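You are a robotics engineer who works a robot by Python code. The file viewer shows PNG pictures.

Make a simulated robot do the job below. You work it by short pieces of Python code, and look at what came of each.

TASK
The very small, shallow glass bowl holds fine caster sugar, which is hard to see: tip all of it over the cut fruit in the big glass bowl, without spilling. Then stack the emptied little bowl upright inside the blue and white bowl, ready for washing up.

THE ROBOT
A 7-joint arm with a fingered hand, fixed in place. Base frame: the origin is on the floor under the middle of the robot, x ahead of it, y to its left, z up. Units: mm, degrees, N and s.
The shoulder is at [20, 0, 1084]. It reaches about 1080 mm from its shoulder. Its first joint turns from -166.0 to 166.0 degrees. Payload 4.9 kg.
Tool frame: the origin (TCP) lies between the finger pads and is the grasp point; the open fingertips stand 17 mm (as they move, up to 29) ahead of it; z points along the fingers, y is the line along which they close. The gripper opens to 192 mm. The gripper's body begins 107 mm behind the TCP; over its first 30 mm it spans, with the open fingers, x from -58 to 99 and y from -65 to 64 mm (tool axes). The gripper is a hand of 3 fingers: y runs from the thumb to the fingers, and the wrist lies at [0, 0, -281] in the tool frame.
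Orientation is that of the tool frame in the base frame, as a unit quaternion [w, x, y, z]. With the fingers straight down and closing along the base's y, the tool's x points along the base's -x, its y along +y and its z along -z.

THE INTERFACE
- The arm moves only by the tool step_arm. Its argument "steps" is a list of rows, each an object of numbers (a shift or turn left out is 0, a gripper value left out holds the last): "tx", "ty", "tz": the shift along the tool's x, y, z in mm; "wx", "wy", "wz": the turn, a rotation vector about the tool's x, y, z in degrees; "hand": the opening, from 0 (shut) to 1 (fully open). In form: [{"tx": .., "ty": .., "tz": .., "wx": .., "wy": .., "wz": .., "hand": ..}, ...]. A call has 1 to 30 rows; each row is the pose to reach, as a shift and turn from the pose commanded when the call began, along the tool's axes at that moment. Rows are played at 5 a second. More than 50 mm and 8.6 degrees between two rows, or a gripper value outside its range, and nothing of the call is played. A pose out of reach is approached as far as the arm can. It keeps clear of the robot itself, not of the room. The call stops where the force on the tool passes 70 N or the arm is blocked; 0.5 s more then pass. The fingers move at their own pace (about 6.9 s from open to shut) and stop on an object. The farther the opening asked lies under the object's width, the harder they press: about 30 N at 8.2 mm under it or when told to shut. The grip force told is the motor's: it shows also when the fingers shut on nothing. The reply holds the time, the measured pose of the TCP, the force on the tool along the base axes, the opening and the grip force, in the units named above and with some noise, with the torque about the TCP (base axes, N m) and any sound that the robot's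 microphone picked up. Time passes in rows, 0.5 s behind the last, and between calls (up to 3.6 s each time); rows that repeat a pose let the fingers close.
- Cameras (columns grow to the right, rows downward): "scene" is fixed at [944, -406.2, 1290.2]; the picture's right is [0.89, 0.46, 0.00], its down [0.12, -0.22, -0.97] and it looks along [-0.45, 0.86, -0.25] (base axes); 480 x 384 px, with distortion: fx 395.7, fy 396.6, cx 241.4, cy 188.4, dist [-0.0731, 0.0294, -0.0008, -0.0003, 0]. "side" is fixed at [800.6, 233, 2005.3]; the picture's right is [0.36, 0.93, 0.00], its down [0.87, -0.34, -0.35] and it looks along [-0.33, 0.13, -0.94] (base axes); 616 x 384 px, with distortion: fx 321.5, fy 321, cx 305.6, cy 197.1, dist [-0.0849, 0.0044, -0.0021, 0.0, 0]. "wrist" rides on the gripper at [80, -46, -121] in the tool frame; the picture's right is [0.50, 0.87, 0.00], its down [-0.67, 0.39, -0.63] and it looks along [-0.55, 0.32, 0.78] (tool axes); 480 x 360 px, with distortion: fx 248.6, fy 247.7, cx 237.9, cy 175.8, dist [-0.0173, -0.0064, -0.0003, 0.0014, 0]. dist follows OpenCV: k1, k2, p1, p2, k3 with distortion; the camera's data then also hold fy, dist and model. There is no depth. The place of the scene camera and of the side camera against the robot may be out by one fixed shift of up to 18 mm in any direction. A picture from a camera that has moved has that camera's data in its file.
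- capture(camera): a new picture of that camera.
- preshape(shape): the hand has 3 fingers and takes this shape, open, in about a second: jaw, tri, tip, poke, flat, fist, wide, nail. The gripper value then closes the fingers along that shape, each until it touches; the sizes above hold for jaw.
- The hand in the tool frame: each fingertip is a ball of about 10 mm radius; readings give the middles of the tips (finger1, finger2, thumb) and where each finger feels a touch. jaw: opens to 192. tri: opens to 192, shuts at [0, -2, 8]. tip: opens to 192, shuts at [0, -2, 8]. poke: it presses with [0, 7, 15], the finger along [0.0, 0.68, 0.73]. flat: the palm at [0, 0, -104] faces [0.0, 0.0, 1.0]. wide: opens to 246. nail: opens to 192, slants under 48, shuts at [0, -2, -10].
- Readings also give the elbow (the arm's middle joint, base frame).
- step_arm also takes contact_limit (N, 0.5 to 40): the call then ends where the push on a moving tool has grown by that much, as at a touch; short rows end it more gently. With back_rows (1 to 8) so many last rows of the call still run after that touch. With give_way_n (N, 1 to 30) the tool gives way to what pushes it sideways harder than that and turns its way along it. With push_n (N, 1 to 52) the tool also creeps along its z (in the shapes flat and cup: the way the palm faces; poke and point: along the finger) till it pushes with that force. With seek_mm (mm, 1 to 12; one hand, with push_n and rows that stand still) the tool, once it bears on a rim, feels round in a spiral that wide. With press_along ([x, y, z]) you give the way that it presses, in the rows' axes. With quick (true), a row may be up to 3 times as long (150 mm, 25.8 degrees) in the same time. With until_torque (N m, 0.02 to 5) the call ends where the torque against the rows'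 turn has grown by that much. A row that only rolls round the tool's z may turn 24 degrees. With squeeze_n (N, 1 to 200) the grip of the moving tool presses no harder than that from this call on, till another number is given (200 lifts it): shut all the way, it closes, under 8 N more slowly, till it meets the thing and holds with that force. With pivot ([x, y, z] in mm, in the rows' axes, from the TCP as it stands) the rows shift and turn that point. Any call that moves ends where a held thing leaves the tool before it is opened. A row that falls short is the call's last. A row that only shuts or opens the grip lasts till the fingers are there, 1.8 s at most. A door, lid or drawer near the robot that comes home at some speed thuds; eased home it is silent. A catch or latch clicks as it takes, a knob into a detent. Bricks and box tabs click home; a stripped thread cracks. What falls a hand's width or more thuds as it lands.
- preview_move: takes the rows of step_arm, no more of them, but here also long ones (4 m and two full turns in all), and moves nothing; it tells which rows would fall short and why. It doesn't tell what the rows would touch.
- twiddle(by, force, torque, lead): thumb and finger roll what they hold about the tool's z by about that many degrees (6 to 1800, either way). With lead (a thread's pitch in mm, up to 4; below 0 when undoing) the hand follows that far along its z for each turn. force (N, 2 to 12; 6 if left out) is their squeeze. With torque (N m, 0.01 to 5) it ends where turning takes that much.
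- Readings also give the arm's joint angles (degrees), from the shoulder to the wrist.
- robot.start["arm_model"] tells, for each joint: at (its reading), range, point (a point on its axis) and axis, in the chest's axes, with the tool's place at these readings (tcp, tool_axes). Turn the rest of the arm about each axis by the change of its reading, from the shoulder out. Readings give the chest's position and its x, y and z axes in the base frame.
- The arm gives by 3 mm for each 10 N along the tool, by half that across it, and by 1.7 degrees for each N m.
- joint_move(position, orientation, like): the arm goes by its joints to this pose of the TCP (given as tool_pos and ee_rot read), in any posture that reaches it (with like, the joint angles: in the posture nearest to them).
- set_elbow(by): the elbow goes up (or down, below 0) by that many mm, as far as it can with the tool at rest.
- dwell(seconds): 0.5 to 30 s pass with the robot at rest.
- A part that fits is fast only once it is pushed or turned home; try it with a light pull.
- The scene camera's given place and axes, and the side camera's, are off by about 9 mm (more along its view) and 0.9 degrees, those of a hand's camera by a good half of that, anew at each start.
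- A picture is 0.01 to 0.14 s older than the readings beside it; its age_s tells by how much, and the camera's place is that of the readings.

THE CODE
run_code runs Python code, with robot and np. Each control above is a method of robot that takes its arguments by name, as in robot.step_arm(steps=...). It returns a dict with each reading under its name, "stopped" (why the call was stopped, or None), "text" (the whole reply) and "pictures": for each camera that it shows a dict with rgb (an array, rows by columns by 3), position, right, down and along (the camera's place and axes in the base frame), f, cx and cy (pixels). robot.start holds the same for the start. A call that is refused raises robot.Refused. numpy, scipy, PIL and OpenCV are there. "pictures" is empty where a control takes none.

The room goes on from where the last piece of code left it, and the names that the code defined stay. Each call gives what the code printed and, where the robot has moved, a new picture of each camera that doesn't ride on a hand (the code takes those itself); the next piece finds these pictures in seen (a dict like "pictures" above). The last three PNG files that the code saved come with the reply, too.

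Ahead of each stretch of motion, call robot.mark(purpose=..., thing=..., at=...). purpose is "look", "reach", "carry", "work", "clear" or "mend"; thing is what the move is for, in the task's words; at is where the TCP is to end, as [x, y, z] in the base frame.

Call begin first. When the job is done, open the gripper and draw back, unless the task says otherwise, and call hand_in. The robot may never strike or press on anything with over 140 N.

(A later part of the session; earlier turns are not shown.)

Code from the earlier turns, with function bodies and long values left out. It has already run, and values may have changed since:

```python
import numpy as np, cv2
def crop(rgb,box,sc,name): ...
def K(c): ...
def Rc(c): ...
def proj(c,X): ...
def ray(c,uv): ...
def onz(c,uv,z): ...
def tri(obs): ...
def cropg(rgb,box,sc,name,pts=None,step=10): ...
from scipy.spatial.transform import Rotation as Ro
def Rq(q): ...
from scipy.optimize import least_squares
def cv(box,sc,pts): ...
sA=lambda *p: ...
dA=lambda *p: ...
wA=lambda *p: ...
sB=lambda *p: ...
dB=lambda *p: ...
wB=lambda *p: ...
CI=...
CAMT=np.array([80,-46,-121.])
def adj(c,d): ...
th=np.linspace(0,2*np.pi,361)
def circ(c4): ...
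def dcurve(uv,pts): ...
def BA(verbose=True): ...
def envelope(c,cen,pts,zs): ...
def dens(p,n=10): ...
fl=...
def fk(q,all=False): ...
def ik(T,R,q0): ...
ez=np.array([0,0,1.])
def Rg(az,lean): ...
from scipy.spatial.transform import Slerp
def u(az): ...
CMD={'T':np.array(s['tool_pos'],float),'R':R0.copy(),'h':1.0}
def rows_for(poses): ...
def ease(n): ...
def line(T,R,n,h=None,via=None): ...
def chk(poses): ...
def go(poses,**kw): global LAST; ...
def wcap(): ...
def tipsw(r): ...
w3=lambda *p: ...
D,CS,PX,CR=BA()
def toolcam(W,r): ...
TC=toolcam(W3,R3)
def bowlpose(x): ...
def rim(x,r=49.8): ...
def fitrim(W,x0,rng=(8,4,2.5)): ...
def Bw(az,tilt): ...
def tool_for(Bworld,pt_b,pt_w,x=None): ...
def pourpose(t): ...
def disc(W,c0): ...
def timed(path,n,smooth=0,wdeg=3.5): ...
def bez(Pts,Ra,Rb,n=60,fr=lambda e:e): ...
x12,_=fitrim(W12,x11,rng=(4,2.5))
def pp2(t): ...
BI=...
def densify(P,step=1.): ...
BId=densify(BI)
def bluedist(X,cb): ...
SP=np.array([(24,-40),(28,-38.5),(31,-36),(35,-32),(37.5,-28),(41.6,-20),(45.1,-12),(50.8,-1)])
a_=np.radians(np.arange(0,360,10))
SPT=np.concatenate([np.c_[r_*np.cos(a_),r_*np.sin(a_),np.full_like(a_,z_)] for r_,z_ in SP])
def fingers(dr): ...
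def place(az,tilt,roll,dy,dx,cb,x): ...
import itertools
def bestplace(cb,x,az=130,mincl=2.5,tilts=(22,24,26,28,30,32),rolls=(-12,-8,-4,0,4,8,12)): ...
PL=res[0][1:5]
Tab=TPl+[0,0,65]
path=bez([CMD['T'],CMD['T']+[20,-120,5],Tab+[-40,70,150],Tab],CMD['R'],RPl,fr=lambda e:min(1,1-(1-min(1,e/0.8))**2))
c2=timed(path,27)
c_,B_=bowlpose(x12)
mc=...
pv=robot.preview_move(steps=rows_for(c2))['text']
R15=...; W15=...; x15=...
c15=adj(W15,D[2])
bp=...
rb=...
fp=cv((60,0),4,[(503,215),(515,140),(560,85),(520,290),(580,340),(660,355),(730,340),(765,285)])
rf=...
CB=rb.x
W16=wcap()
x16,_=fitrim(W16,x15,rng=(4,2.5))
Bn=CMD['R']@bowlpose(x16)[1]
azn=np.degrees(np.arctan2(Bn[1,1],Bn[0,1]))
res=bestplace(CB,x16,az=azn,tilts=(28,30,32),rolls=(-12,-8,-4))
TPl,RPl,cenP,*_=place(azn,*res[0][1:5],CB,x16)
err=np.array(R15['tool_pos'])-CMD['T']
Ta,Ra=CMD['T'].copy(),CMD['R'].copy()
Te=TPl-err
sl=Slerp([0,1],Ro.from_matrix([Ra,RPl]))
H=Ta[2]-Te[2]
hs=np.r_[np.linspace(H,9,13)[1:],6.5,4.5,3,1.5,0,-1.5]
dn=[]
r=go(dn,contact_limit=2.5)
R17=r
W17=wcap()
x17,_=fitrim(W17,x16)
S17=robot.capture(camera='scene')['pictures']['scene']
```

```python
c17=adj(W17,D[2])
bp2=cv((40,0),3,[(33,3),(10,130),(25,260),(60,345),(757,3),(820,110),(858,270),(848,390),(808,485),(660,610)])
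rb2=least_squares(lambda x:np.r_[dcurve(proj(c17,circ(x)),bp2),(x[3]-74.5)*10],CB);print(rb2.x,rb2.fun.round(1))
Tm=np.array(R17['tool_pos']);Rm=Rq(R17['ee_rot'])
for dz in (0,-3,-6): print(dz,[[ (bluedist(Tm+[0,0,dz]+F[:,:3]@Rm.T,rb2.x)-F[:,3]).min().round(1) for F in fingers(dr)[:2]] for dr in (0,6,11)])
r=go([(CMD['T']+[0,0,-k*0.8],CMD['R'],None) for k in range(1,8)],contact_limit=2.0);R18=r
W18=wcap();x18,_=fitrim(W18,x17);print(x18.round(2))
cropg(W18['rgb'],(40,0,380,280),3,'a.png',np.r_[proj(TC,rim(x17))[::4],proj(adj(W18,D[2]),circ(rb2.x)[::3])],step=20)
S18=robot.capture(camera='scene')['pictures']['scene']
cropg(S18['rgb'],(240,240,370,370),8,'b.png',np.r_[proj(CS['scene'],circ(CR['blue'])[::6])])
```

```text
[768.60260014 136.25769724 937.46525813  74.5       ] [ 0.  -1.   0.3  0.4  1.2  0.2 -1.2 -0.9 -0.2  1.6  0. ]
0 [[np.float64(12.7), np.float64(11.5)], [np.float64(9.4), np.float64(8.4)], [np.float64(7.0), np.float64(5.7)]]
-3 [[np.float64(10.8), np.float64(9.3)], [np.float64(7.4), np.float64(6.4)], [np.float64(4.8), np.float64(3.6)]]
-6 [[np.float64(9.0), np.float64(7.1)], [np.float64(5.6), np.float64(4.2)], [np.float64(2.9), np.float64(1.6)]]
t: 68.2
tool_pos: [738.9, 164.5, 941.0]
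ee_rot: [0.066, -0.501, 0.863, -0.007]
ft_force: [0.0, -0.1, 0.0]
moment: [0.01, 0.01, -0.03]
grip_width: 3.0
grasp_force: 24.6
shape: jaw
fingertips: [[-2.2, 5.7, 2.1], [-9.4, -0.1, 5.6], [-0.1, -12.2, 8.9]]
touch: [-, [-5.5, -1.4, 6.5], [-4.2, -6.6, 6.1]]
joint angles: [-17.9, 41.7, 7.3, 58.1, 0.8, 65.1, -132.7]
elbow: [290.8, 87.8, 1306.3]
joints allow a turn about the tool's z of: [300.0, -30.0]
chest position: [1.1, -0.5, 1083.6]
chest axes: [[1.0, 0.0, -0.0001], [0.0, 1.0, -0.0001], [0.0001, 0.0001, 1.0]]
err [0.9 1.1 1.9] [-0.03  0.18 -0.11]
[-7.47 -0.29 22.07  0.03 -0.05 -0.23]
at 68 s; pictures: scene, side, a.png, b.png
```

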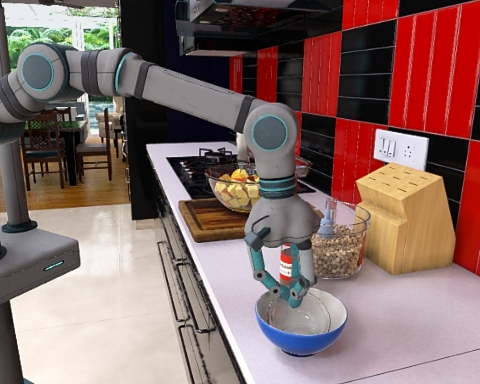

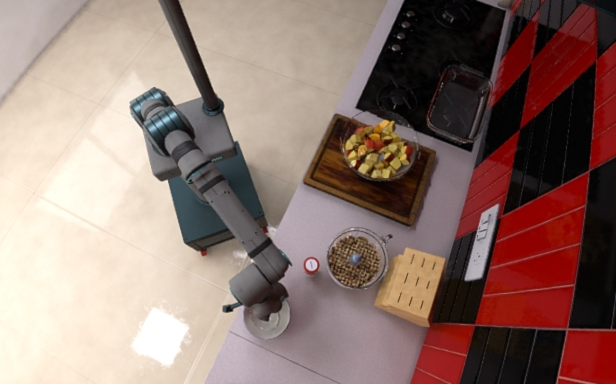

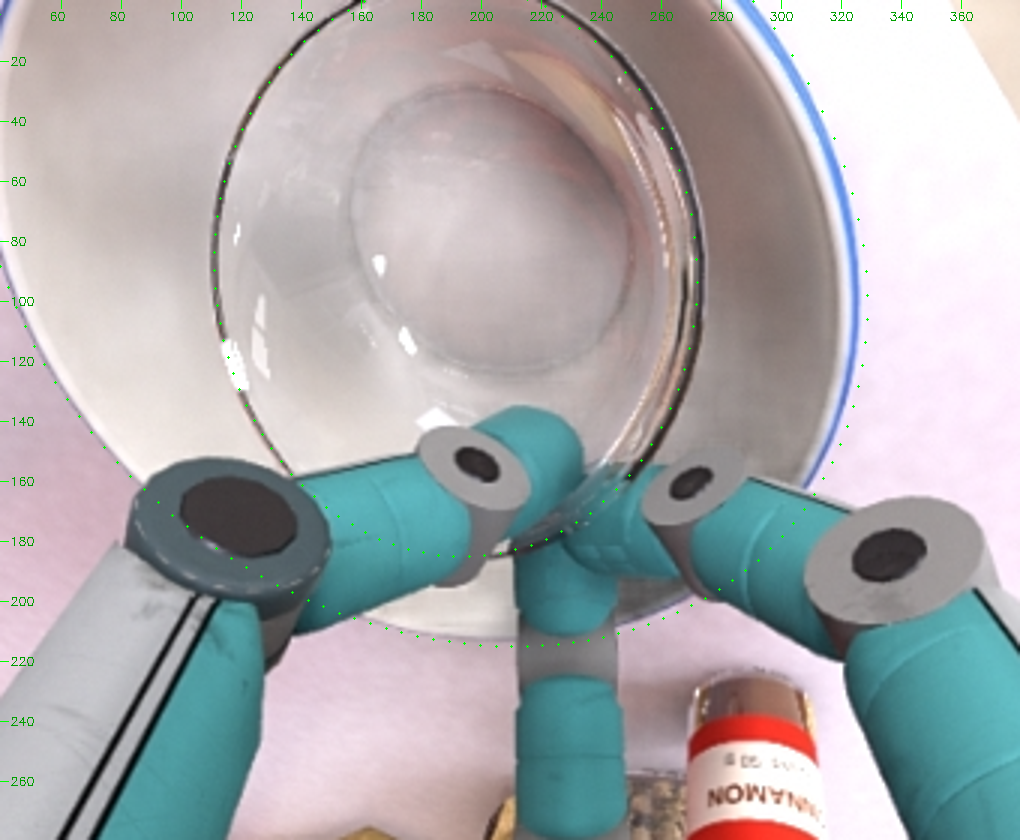

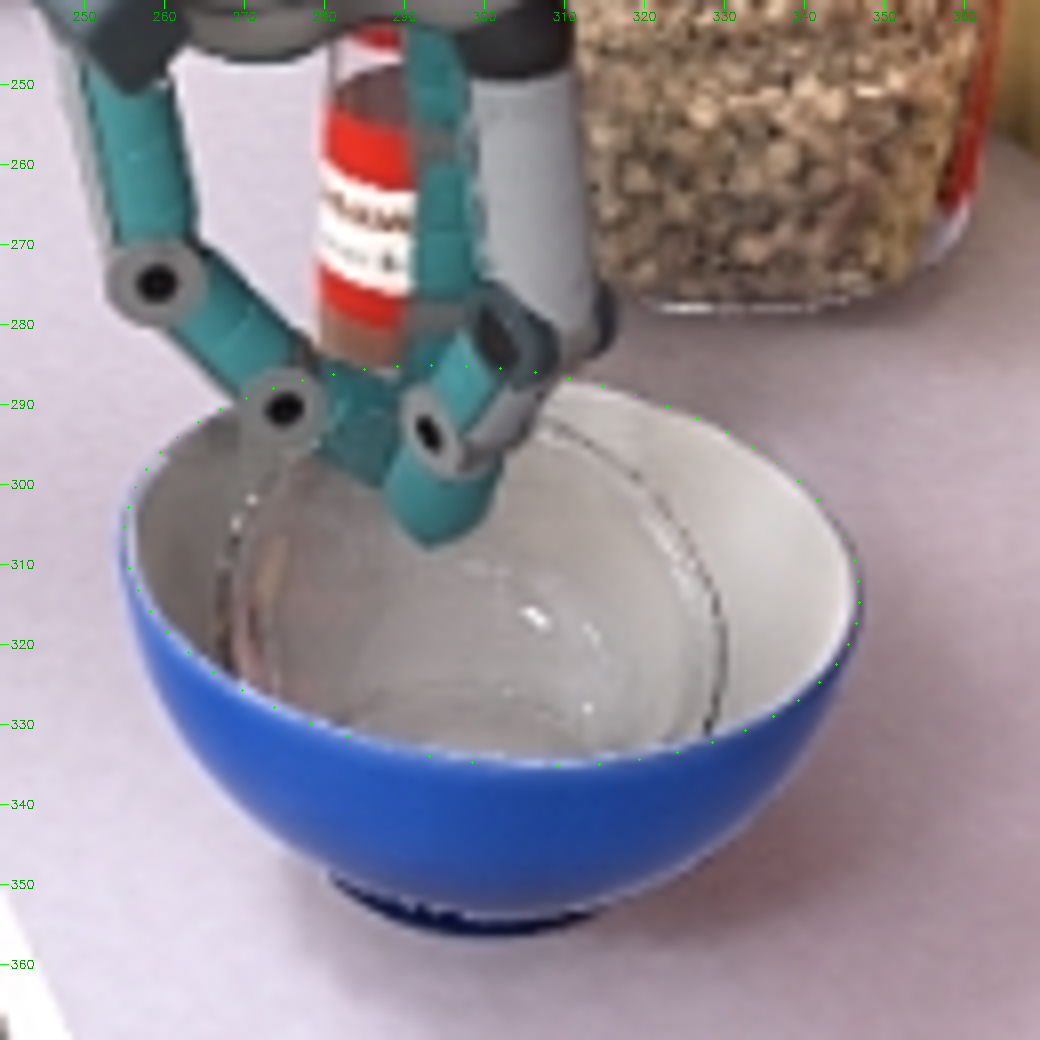

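```python
r=robot.dwell(seconds=1.0);print(r['text'])
W19=wcap();x19,_=fitrim(W19,x18);print(x19.round(2))
c19=adj(W19,D[2])
fp2=cv((40,0),3,[(352,215),(375,130),(470,88),(375,300),(440,360),(520,374),(590,345),(628,270)])
rf=least_squares(lambda x:np.r_[dcurve(proj(c15,circ(x)),fp),dcurve(proj(c19,circ(x)),fp2)],[771,137,883,32]);print(rf.x)
c_,B_=bowlpose(x19);X=np.array(r['tool_pos'])+(c_+SPT@B_.T)@Rq(r['ee_rot']).T;print(X[X[:,2].argmin()])
```

```text
t: 69.2
tool_pos: [738.9, 164.5, 940.8]
ee_rot: [0.066, -0.5, 0.863, -0.01]
ft_force: [-0.9, -1.0, 0.0]
mean force: [0.11, 0.02, -0.3]
moment: [0.02, 0.06, 0.01]
grip_width: 3.0
grasp_force: 25.2
shape: jaw
fingertips: [[-2.2, 5.7, 2.1], [-9.4, -0.1, 5.6], [-0.1, -12.2, 8.9]]
touch: [-, [-5.7, -1.0, 7.2], [-4.3, -7.6, 7.1]]
joint angles: [-17.9, 41.7, 7.4, 58.1, 0.8, 65.1, -132.6]
elbow: [290.8, 87.8, 1306.3]
chest position: [1.1, -0.5, 1083.6]
chest axes: [[1.0, 0.0, -0.0001], [0.0, 1.0, -0.0001], [0.0001, 0.0001, 1.0]]
[-7.3  -0.19 22.57  0.06 -0.13 -0.64]
[772.54516683 139.5183632  872.61019005  34.24521531]
[774.88358125 123.27076613 877.22033404]
at 69 s; pictures: scene, side
```

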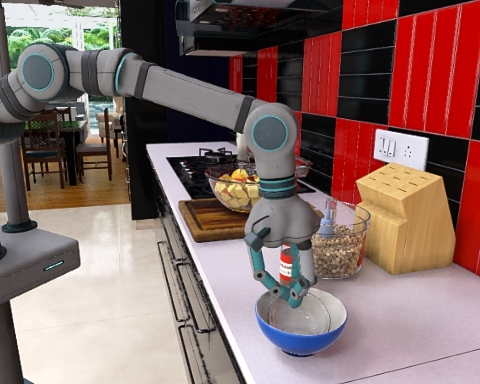

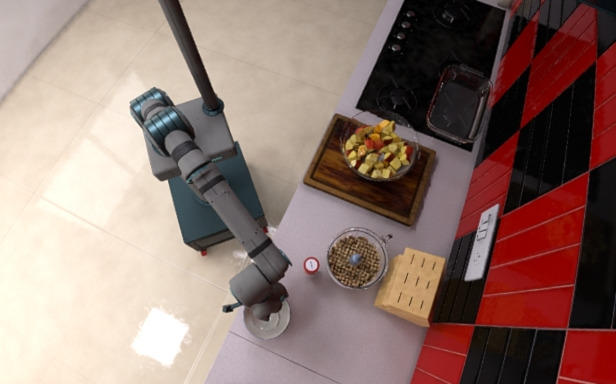

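```python
robot.mark(purpose='clear',thing='emptied little glass bowl',at=(CMD['T']+[0,0,45]).round().tolist())
hs=[0.035,0.055,0.075,0.095,0.115,0.135,0.155,0.18,0.205,0.23,0.255,0.28,0.30]
dz=[0,0,0.5,1,2,3.5,6,10,17,26,35,42,45]
r=go([(CMD['T']+[0,0,z_],CMD['R'],h_) for z_,h_ in zip(dz,hs)]);R20=r
W20=wcap()
cropg(W20['rgb'],(40,0,380,280),3,'a.png',step=20)
S20=robot.capture(camera='scene')['pictures']['scene']
cropg(S20['rgb'],(240,240,370,370),8,'b.png',np.r_[proj(CS['scene'],circ(CR['blue'])[::6])])
```

```text
t: 72.6
tool_pos: [738.1, 162.9, 985.8]
ee_rot: [0.068, -0.5, 0.863, -0.008]
ft_force: [0.6, 0.4, 0.0]
moment: [0.0, 0.02, -0.02]
grip_width: 58.3
grasp_force: 0.1
shape: jaw
fingertips: [[33.0, 19.3, 8.2], [-32.8, 19.3, 7.5], [-0.6, -38.9, 7.8]]
joint angles: [-17.8, 40.9, 5.4, 56.0, 0.8, 69.9, -132.7]
elbow: [280.7, 86.6, 1317.2]
joints allow a turn about the tool's z of: [300.0, -30.0]
chest position: [1.1, -0.5, 1083.6]
chest axes: [[1.0, 0.0, -0.0001], [0.0, 1.0, -0.0001], [0.0001, 0.0001, 1.0]]
err [ 0.1 -0.5  1.7] [-0.01 -0.08 -0.22]
at 73 s; pictures: scene, side, a.png, b.png
```

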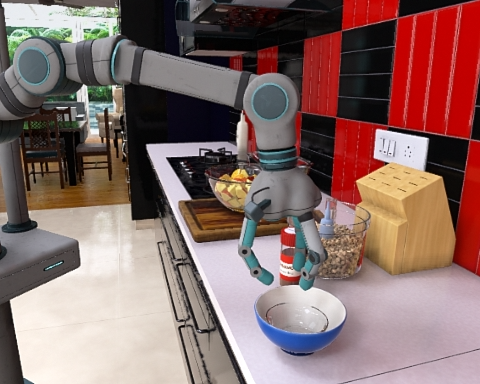

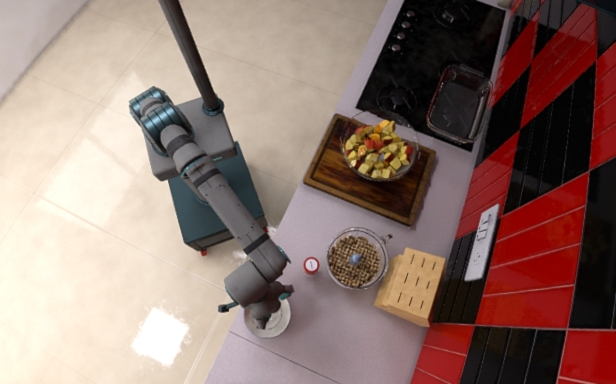

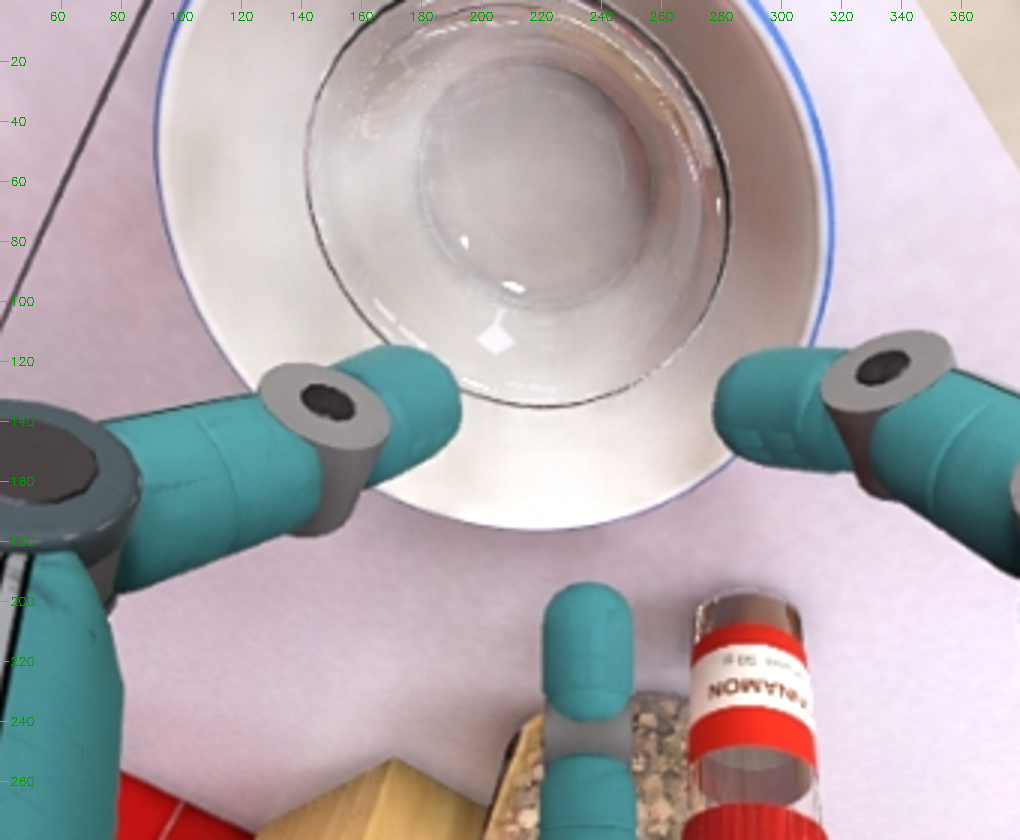

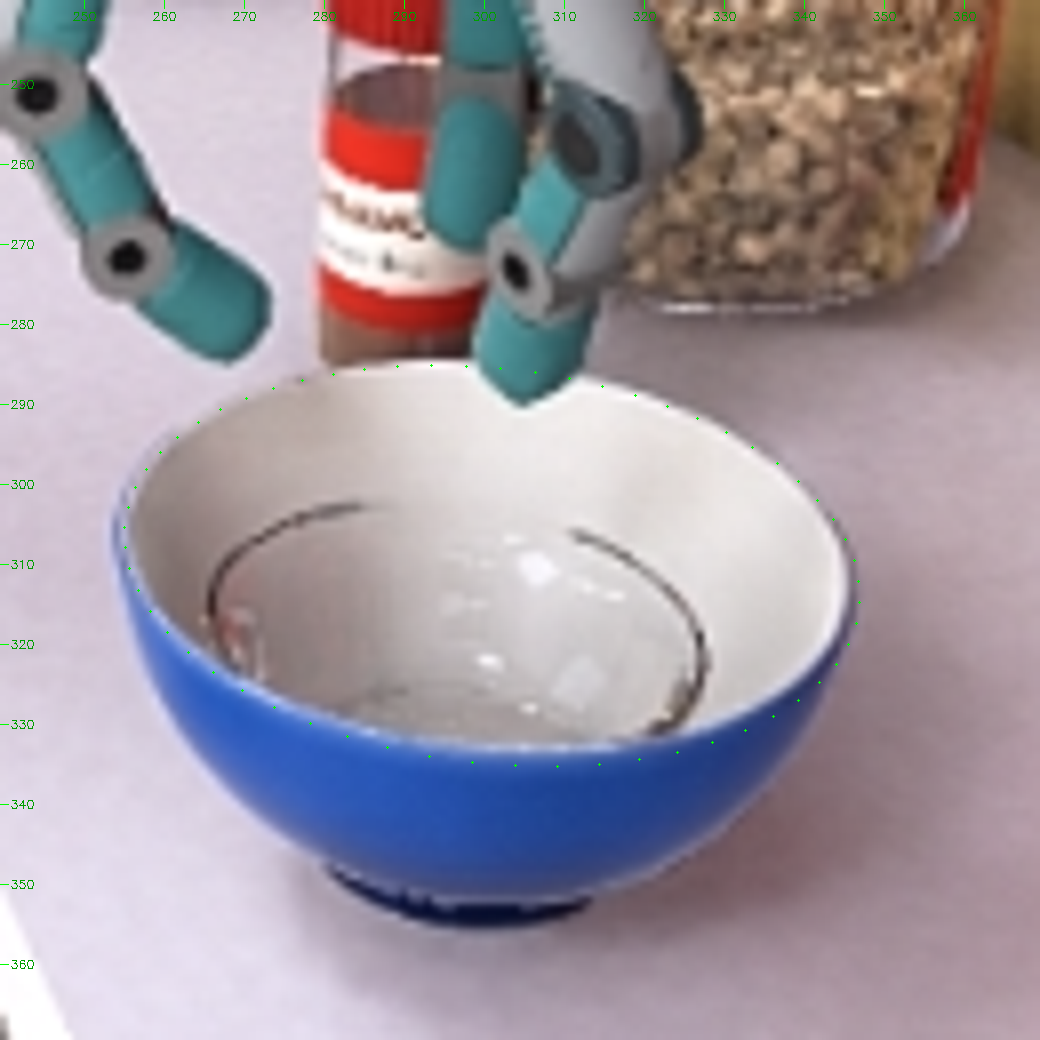

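```python
c20=adj(W20,D[2])
pw=cv((40,0),3,[(390,3),(335,60),(306,165),(320,245),(370,325),(470,393),(545,407),(640,382),(705,315),(729,215),(705,115),(660,45)])
ps=cv((240,240),8,[(360,506),(290,522),(235,560),(211,605),(222,650),(575,535),(640,568),(690,615),(704,660),(685,710)])
def tc(x):
    Rr=Ro.from_rotvec(np.radians([x[3],x[4],0])).as_matrix();return x[:3]+np.c_[49.8*np.cos(th),49.8*np.sin(th),0*th]@Rr.T
rr_=least_squares(lambda x:np.r_[dcurve(proj(c20,tc(x)),pw),dcurve(proj(CS['scene'],tc(x)),ps)],[765,140,918,0,0]);print(rr_.x.round(1),np.abs(rr_.fun).max())
pb=cv((240,240),8,[(114,520),(150,450),(270,385),(430,358),(620,385),(780,470),(853,585),(800,685),(660,745),(520,753),(330,720),(180,635)])
print(least_squares(lambda x:dcurve(proj(CS['scene'],circ(np.r_[x,CR['blue'][2:]])),pb),CR['blue'][:2]).x-CR['blue'][:2])
if np.hypot(*rr_.x[3:])<8:
    Tend=np.array([590,130,1150.])
    robot.mark(purpose='clear',thing='blue and white bowl',at=Tend.tolist())
    ps_=line(Tend,CMD['R'],22,via=CMD['T']+[-15,-5,130])
    ps_=[(T_,R_,min(1,0.3+0.7*(i+1)/21)) for i,(T_,R_,_) in enumerate(ps_)];chk(ps_)
    r=go(ps_)
    W21=wcap();cropg(W21['rgb'],(0,0,480,360),3,'a.png',step=20)
    Sf=robot.capture(camera='scene')['pictures']['scene'];Df=robot.capture(camera='side')['pictures']['side']
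    cropg(Sf['rgb'],(160,130,400,380),5,'b.png',step=20);cropg(Df['rgb'],(220,90,460,350),5,'c.png',step=20)
```

```text
[765.7 133.1 920.3  -0.9   0.7] 1.3907053477110973
[-2.38885194  2.40837914]
max step 15.4 0.0
t: 77.4
tool_pos: [588.7, 129.5, 1150.1]
ee_rot: [0.068, -0.5, 0.863, -0.008]
ft_force: [0.5, -0.5, 0.4]
moment: [-0.01, -0.04, -0.01]
grip_width: 191.7
grasp_force: 0.2
shape: jaw
fingertips: [[92.0, 52.5, 8.5], [-91.3, 52.9, 8.3], [-0.3, -106.3, 8.4]]
joint angles: [-19.2, 10.1, 5.8, 78.8, 0.5, 77.6, -131.1]
elbow: [133.6, 38.4, 1423.3]
joints allow a turn about the tool's z of: [300.0, -40.0]
chest position: [1.0, -0.6, 1083.6]
chest axes: [[1.0, 0.0, 0.0], [0.0, 1.0, 0.0], [0.0, 0.0, 1.0]]
err [-1.3 -0.5  0.1] [-0.01 -0.08 -0.22]
at 77 s; pictures: scene, side, a.png, b.png, c.png
```

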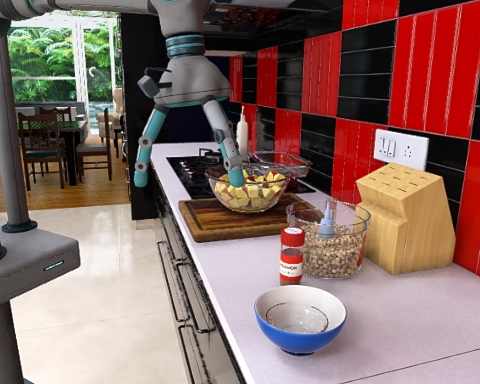

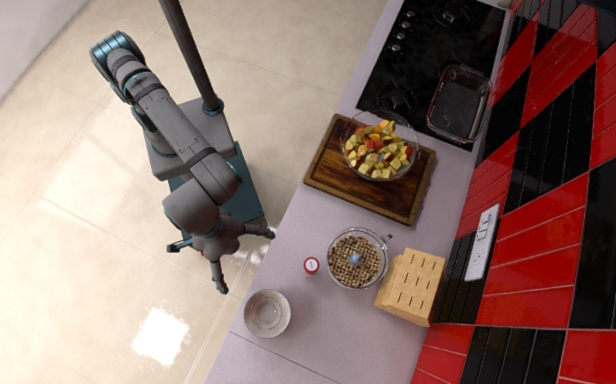

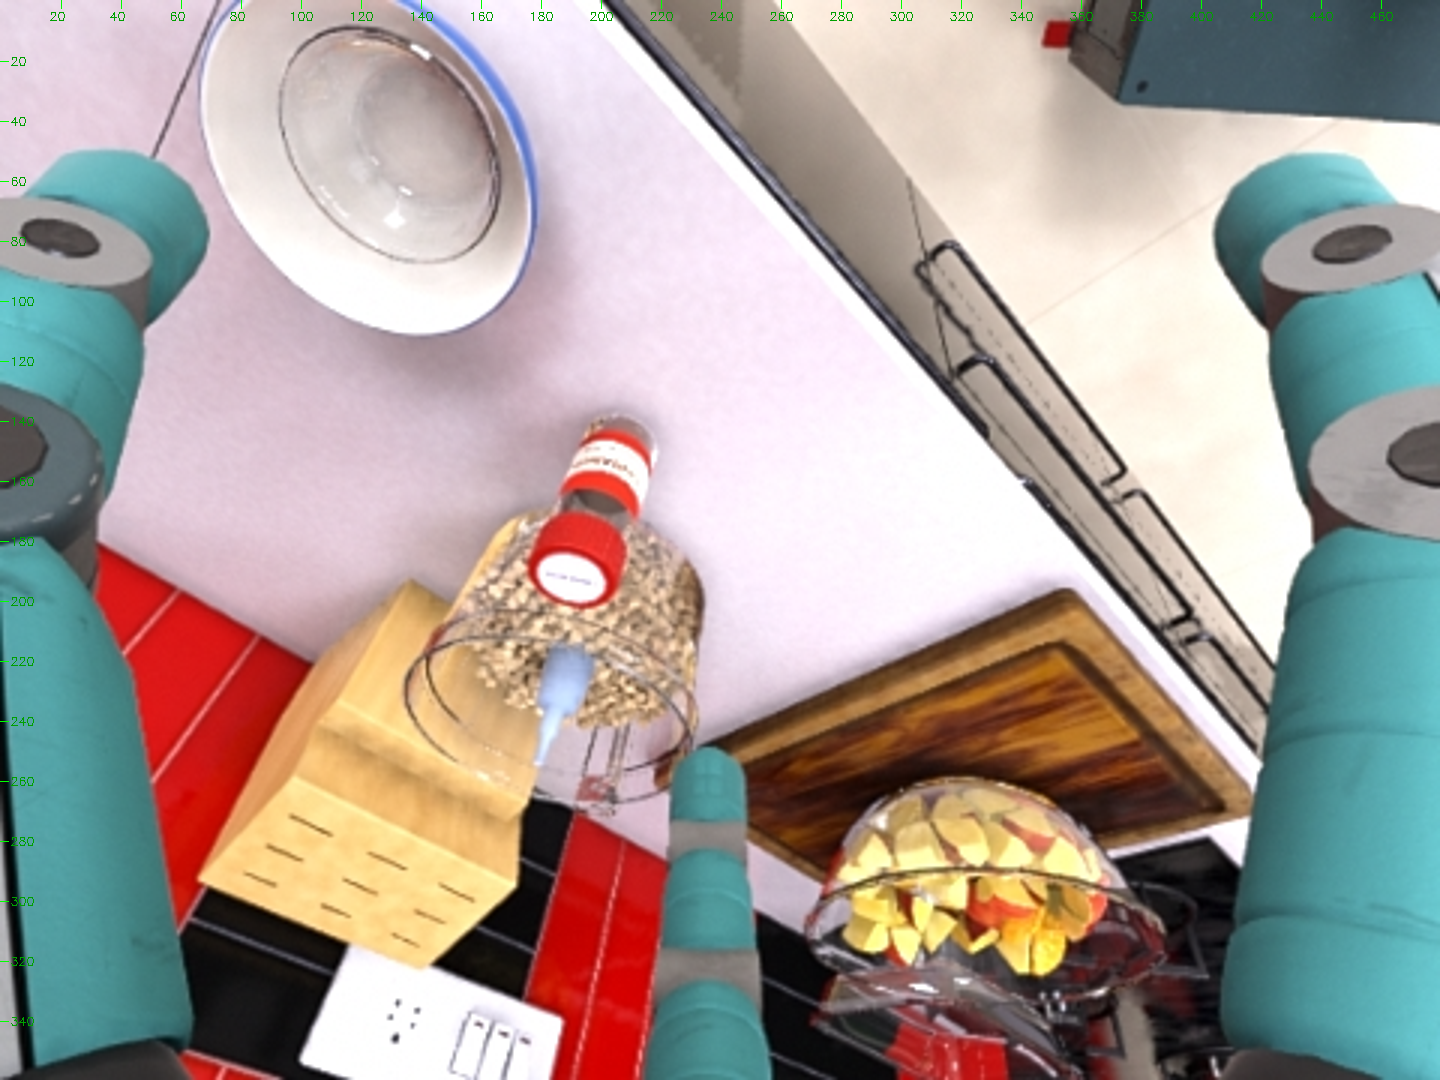

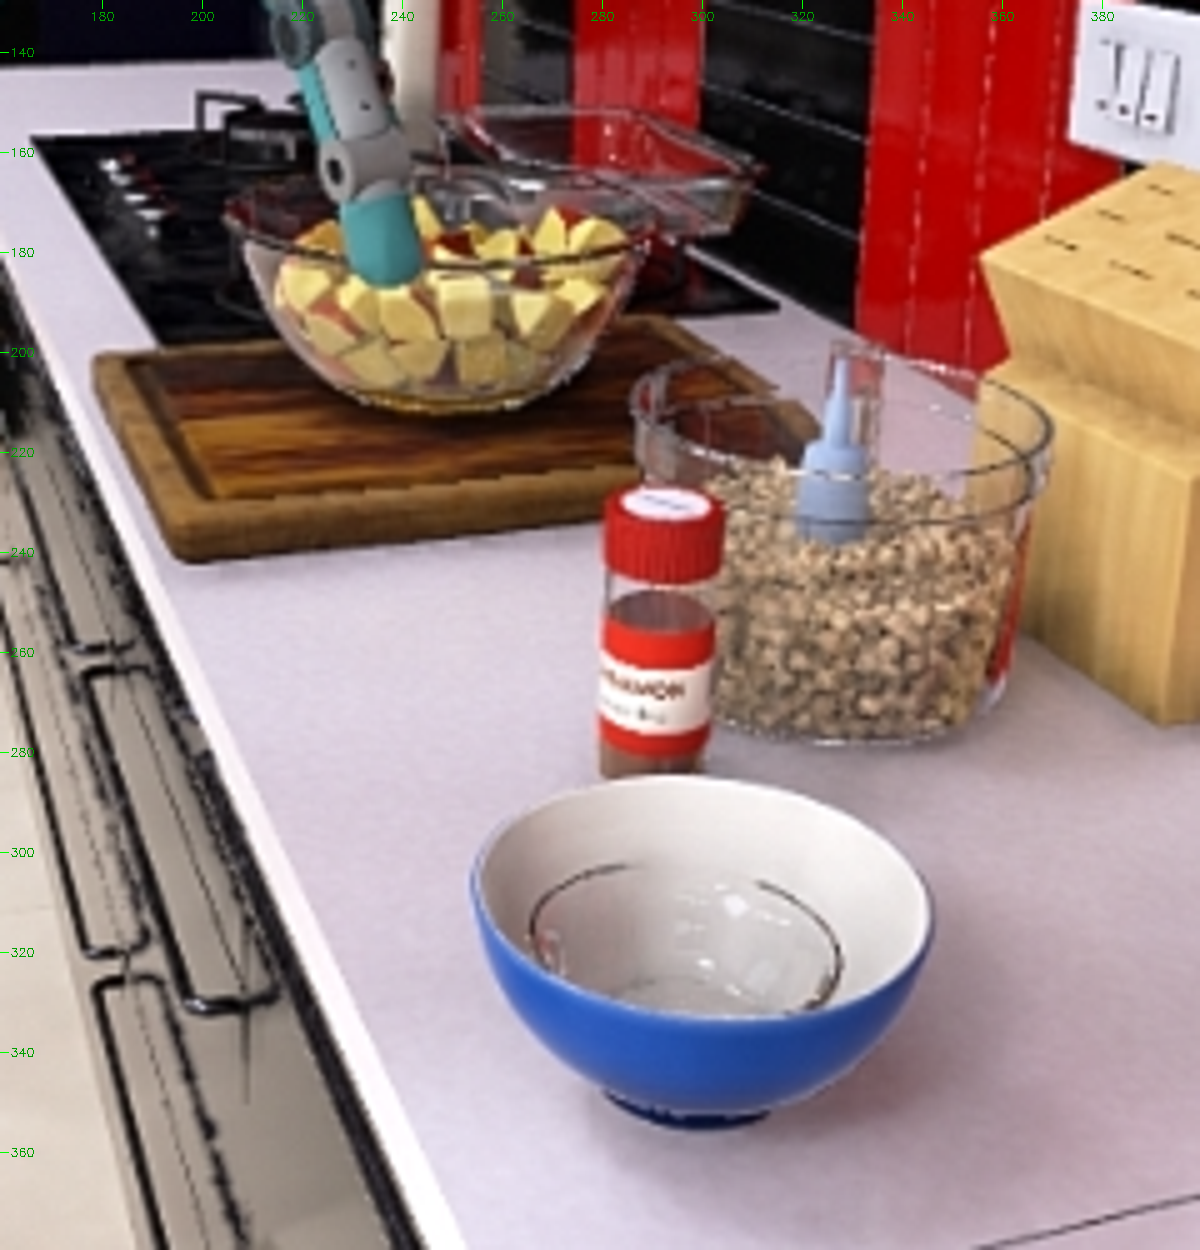

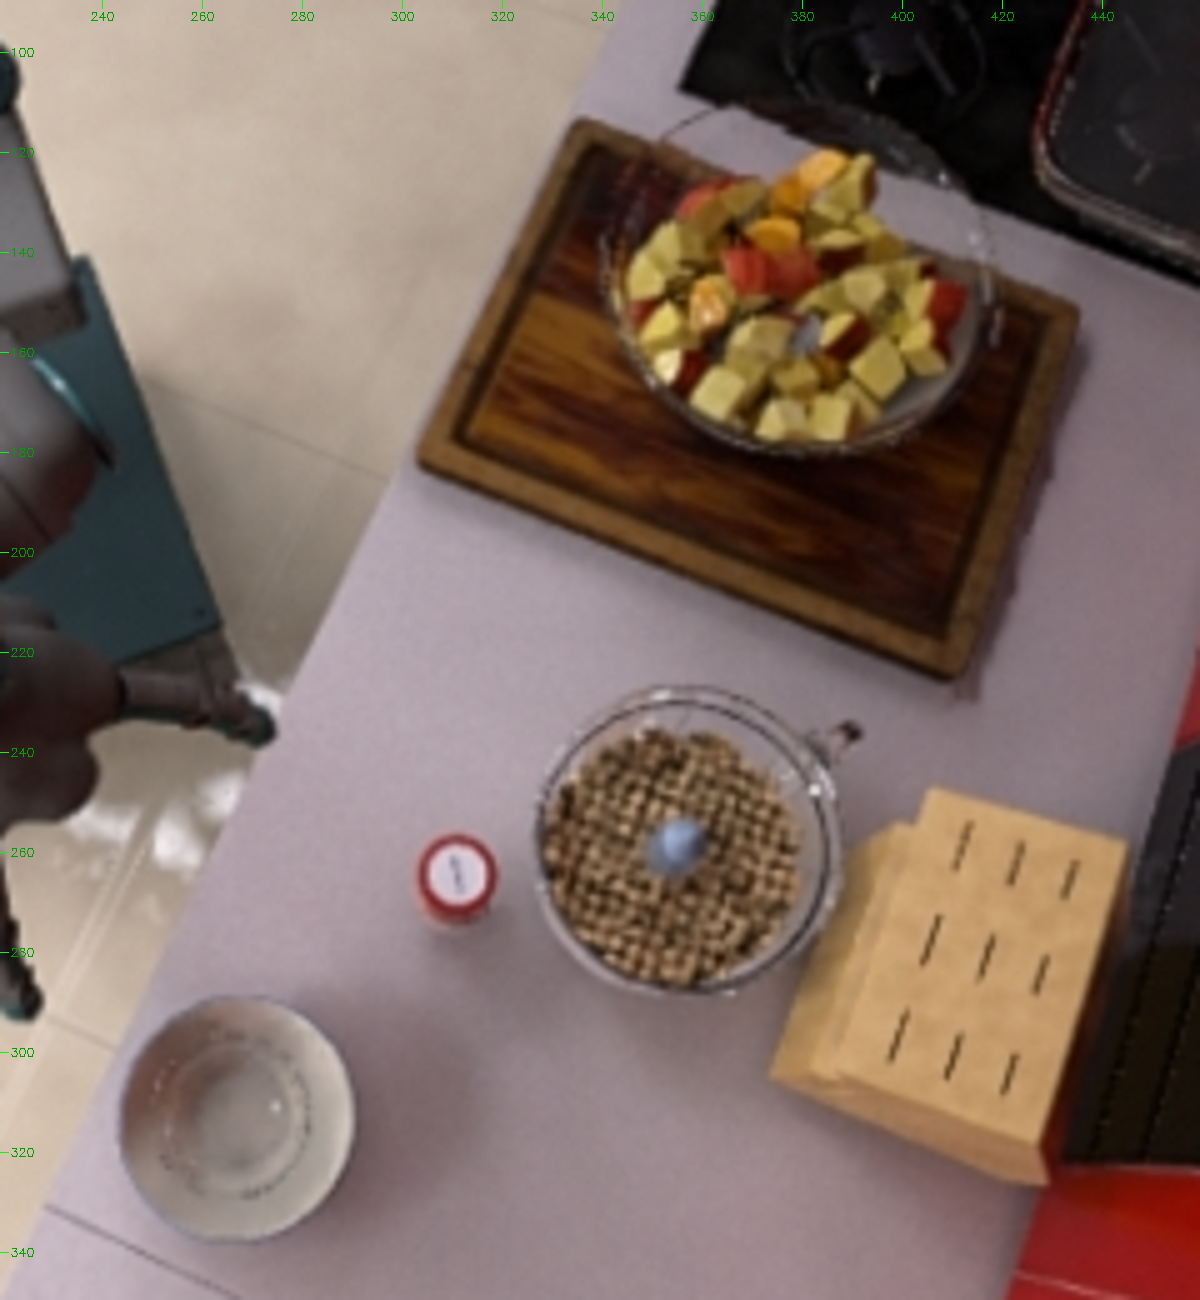

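Request:
hand_in()

```text
Handed in.
```

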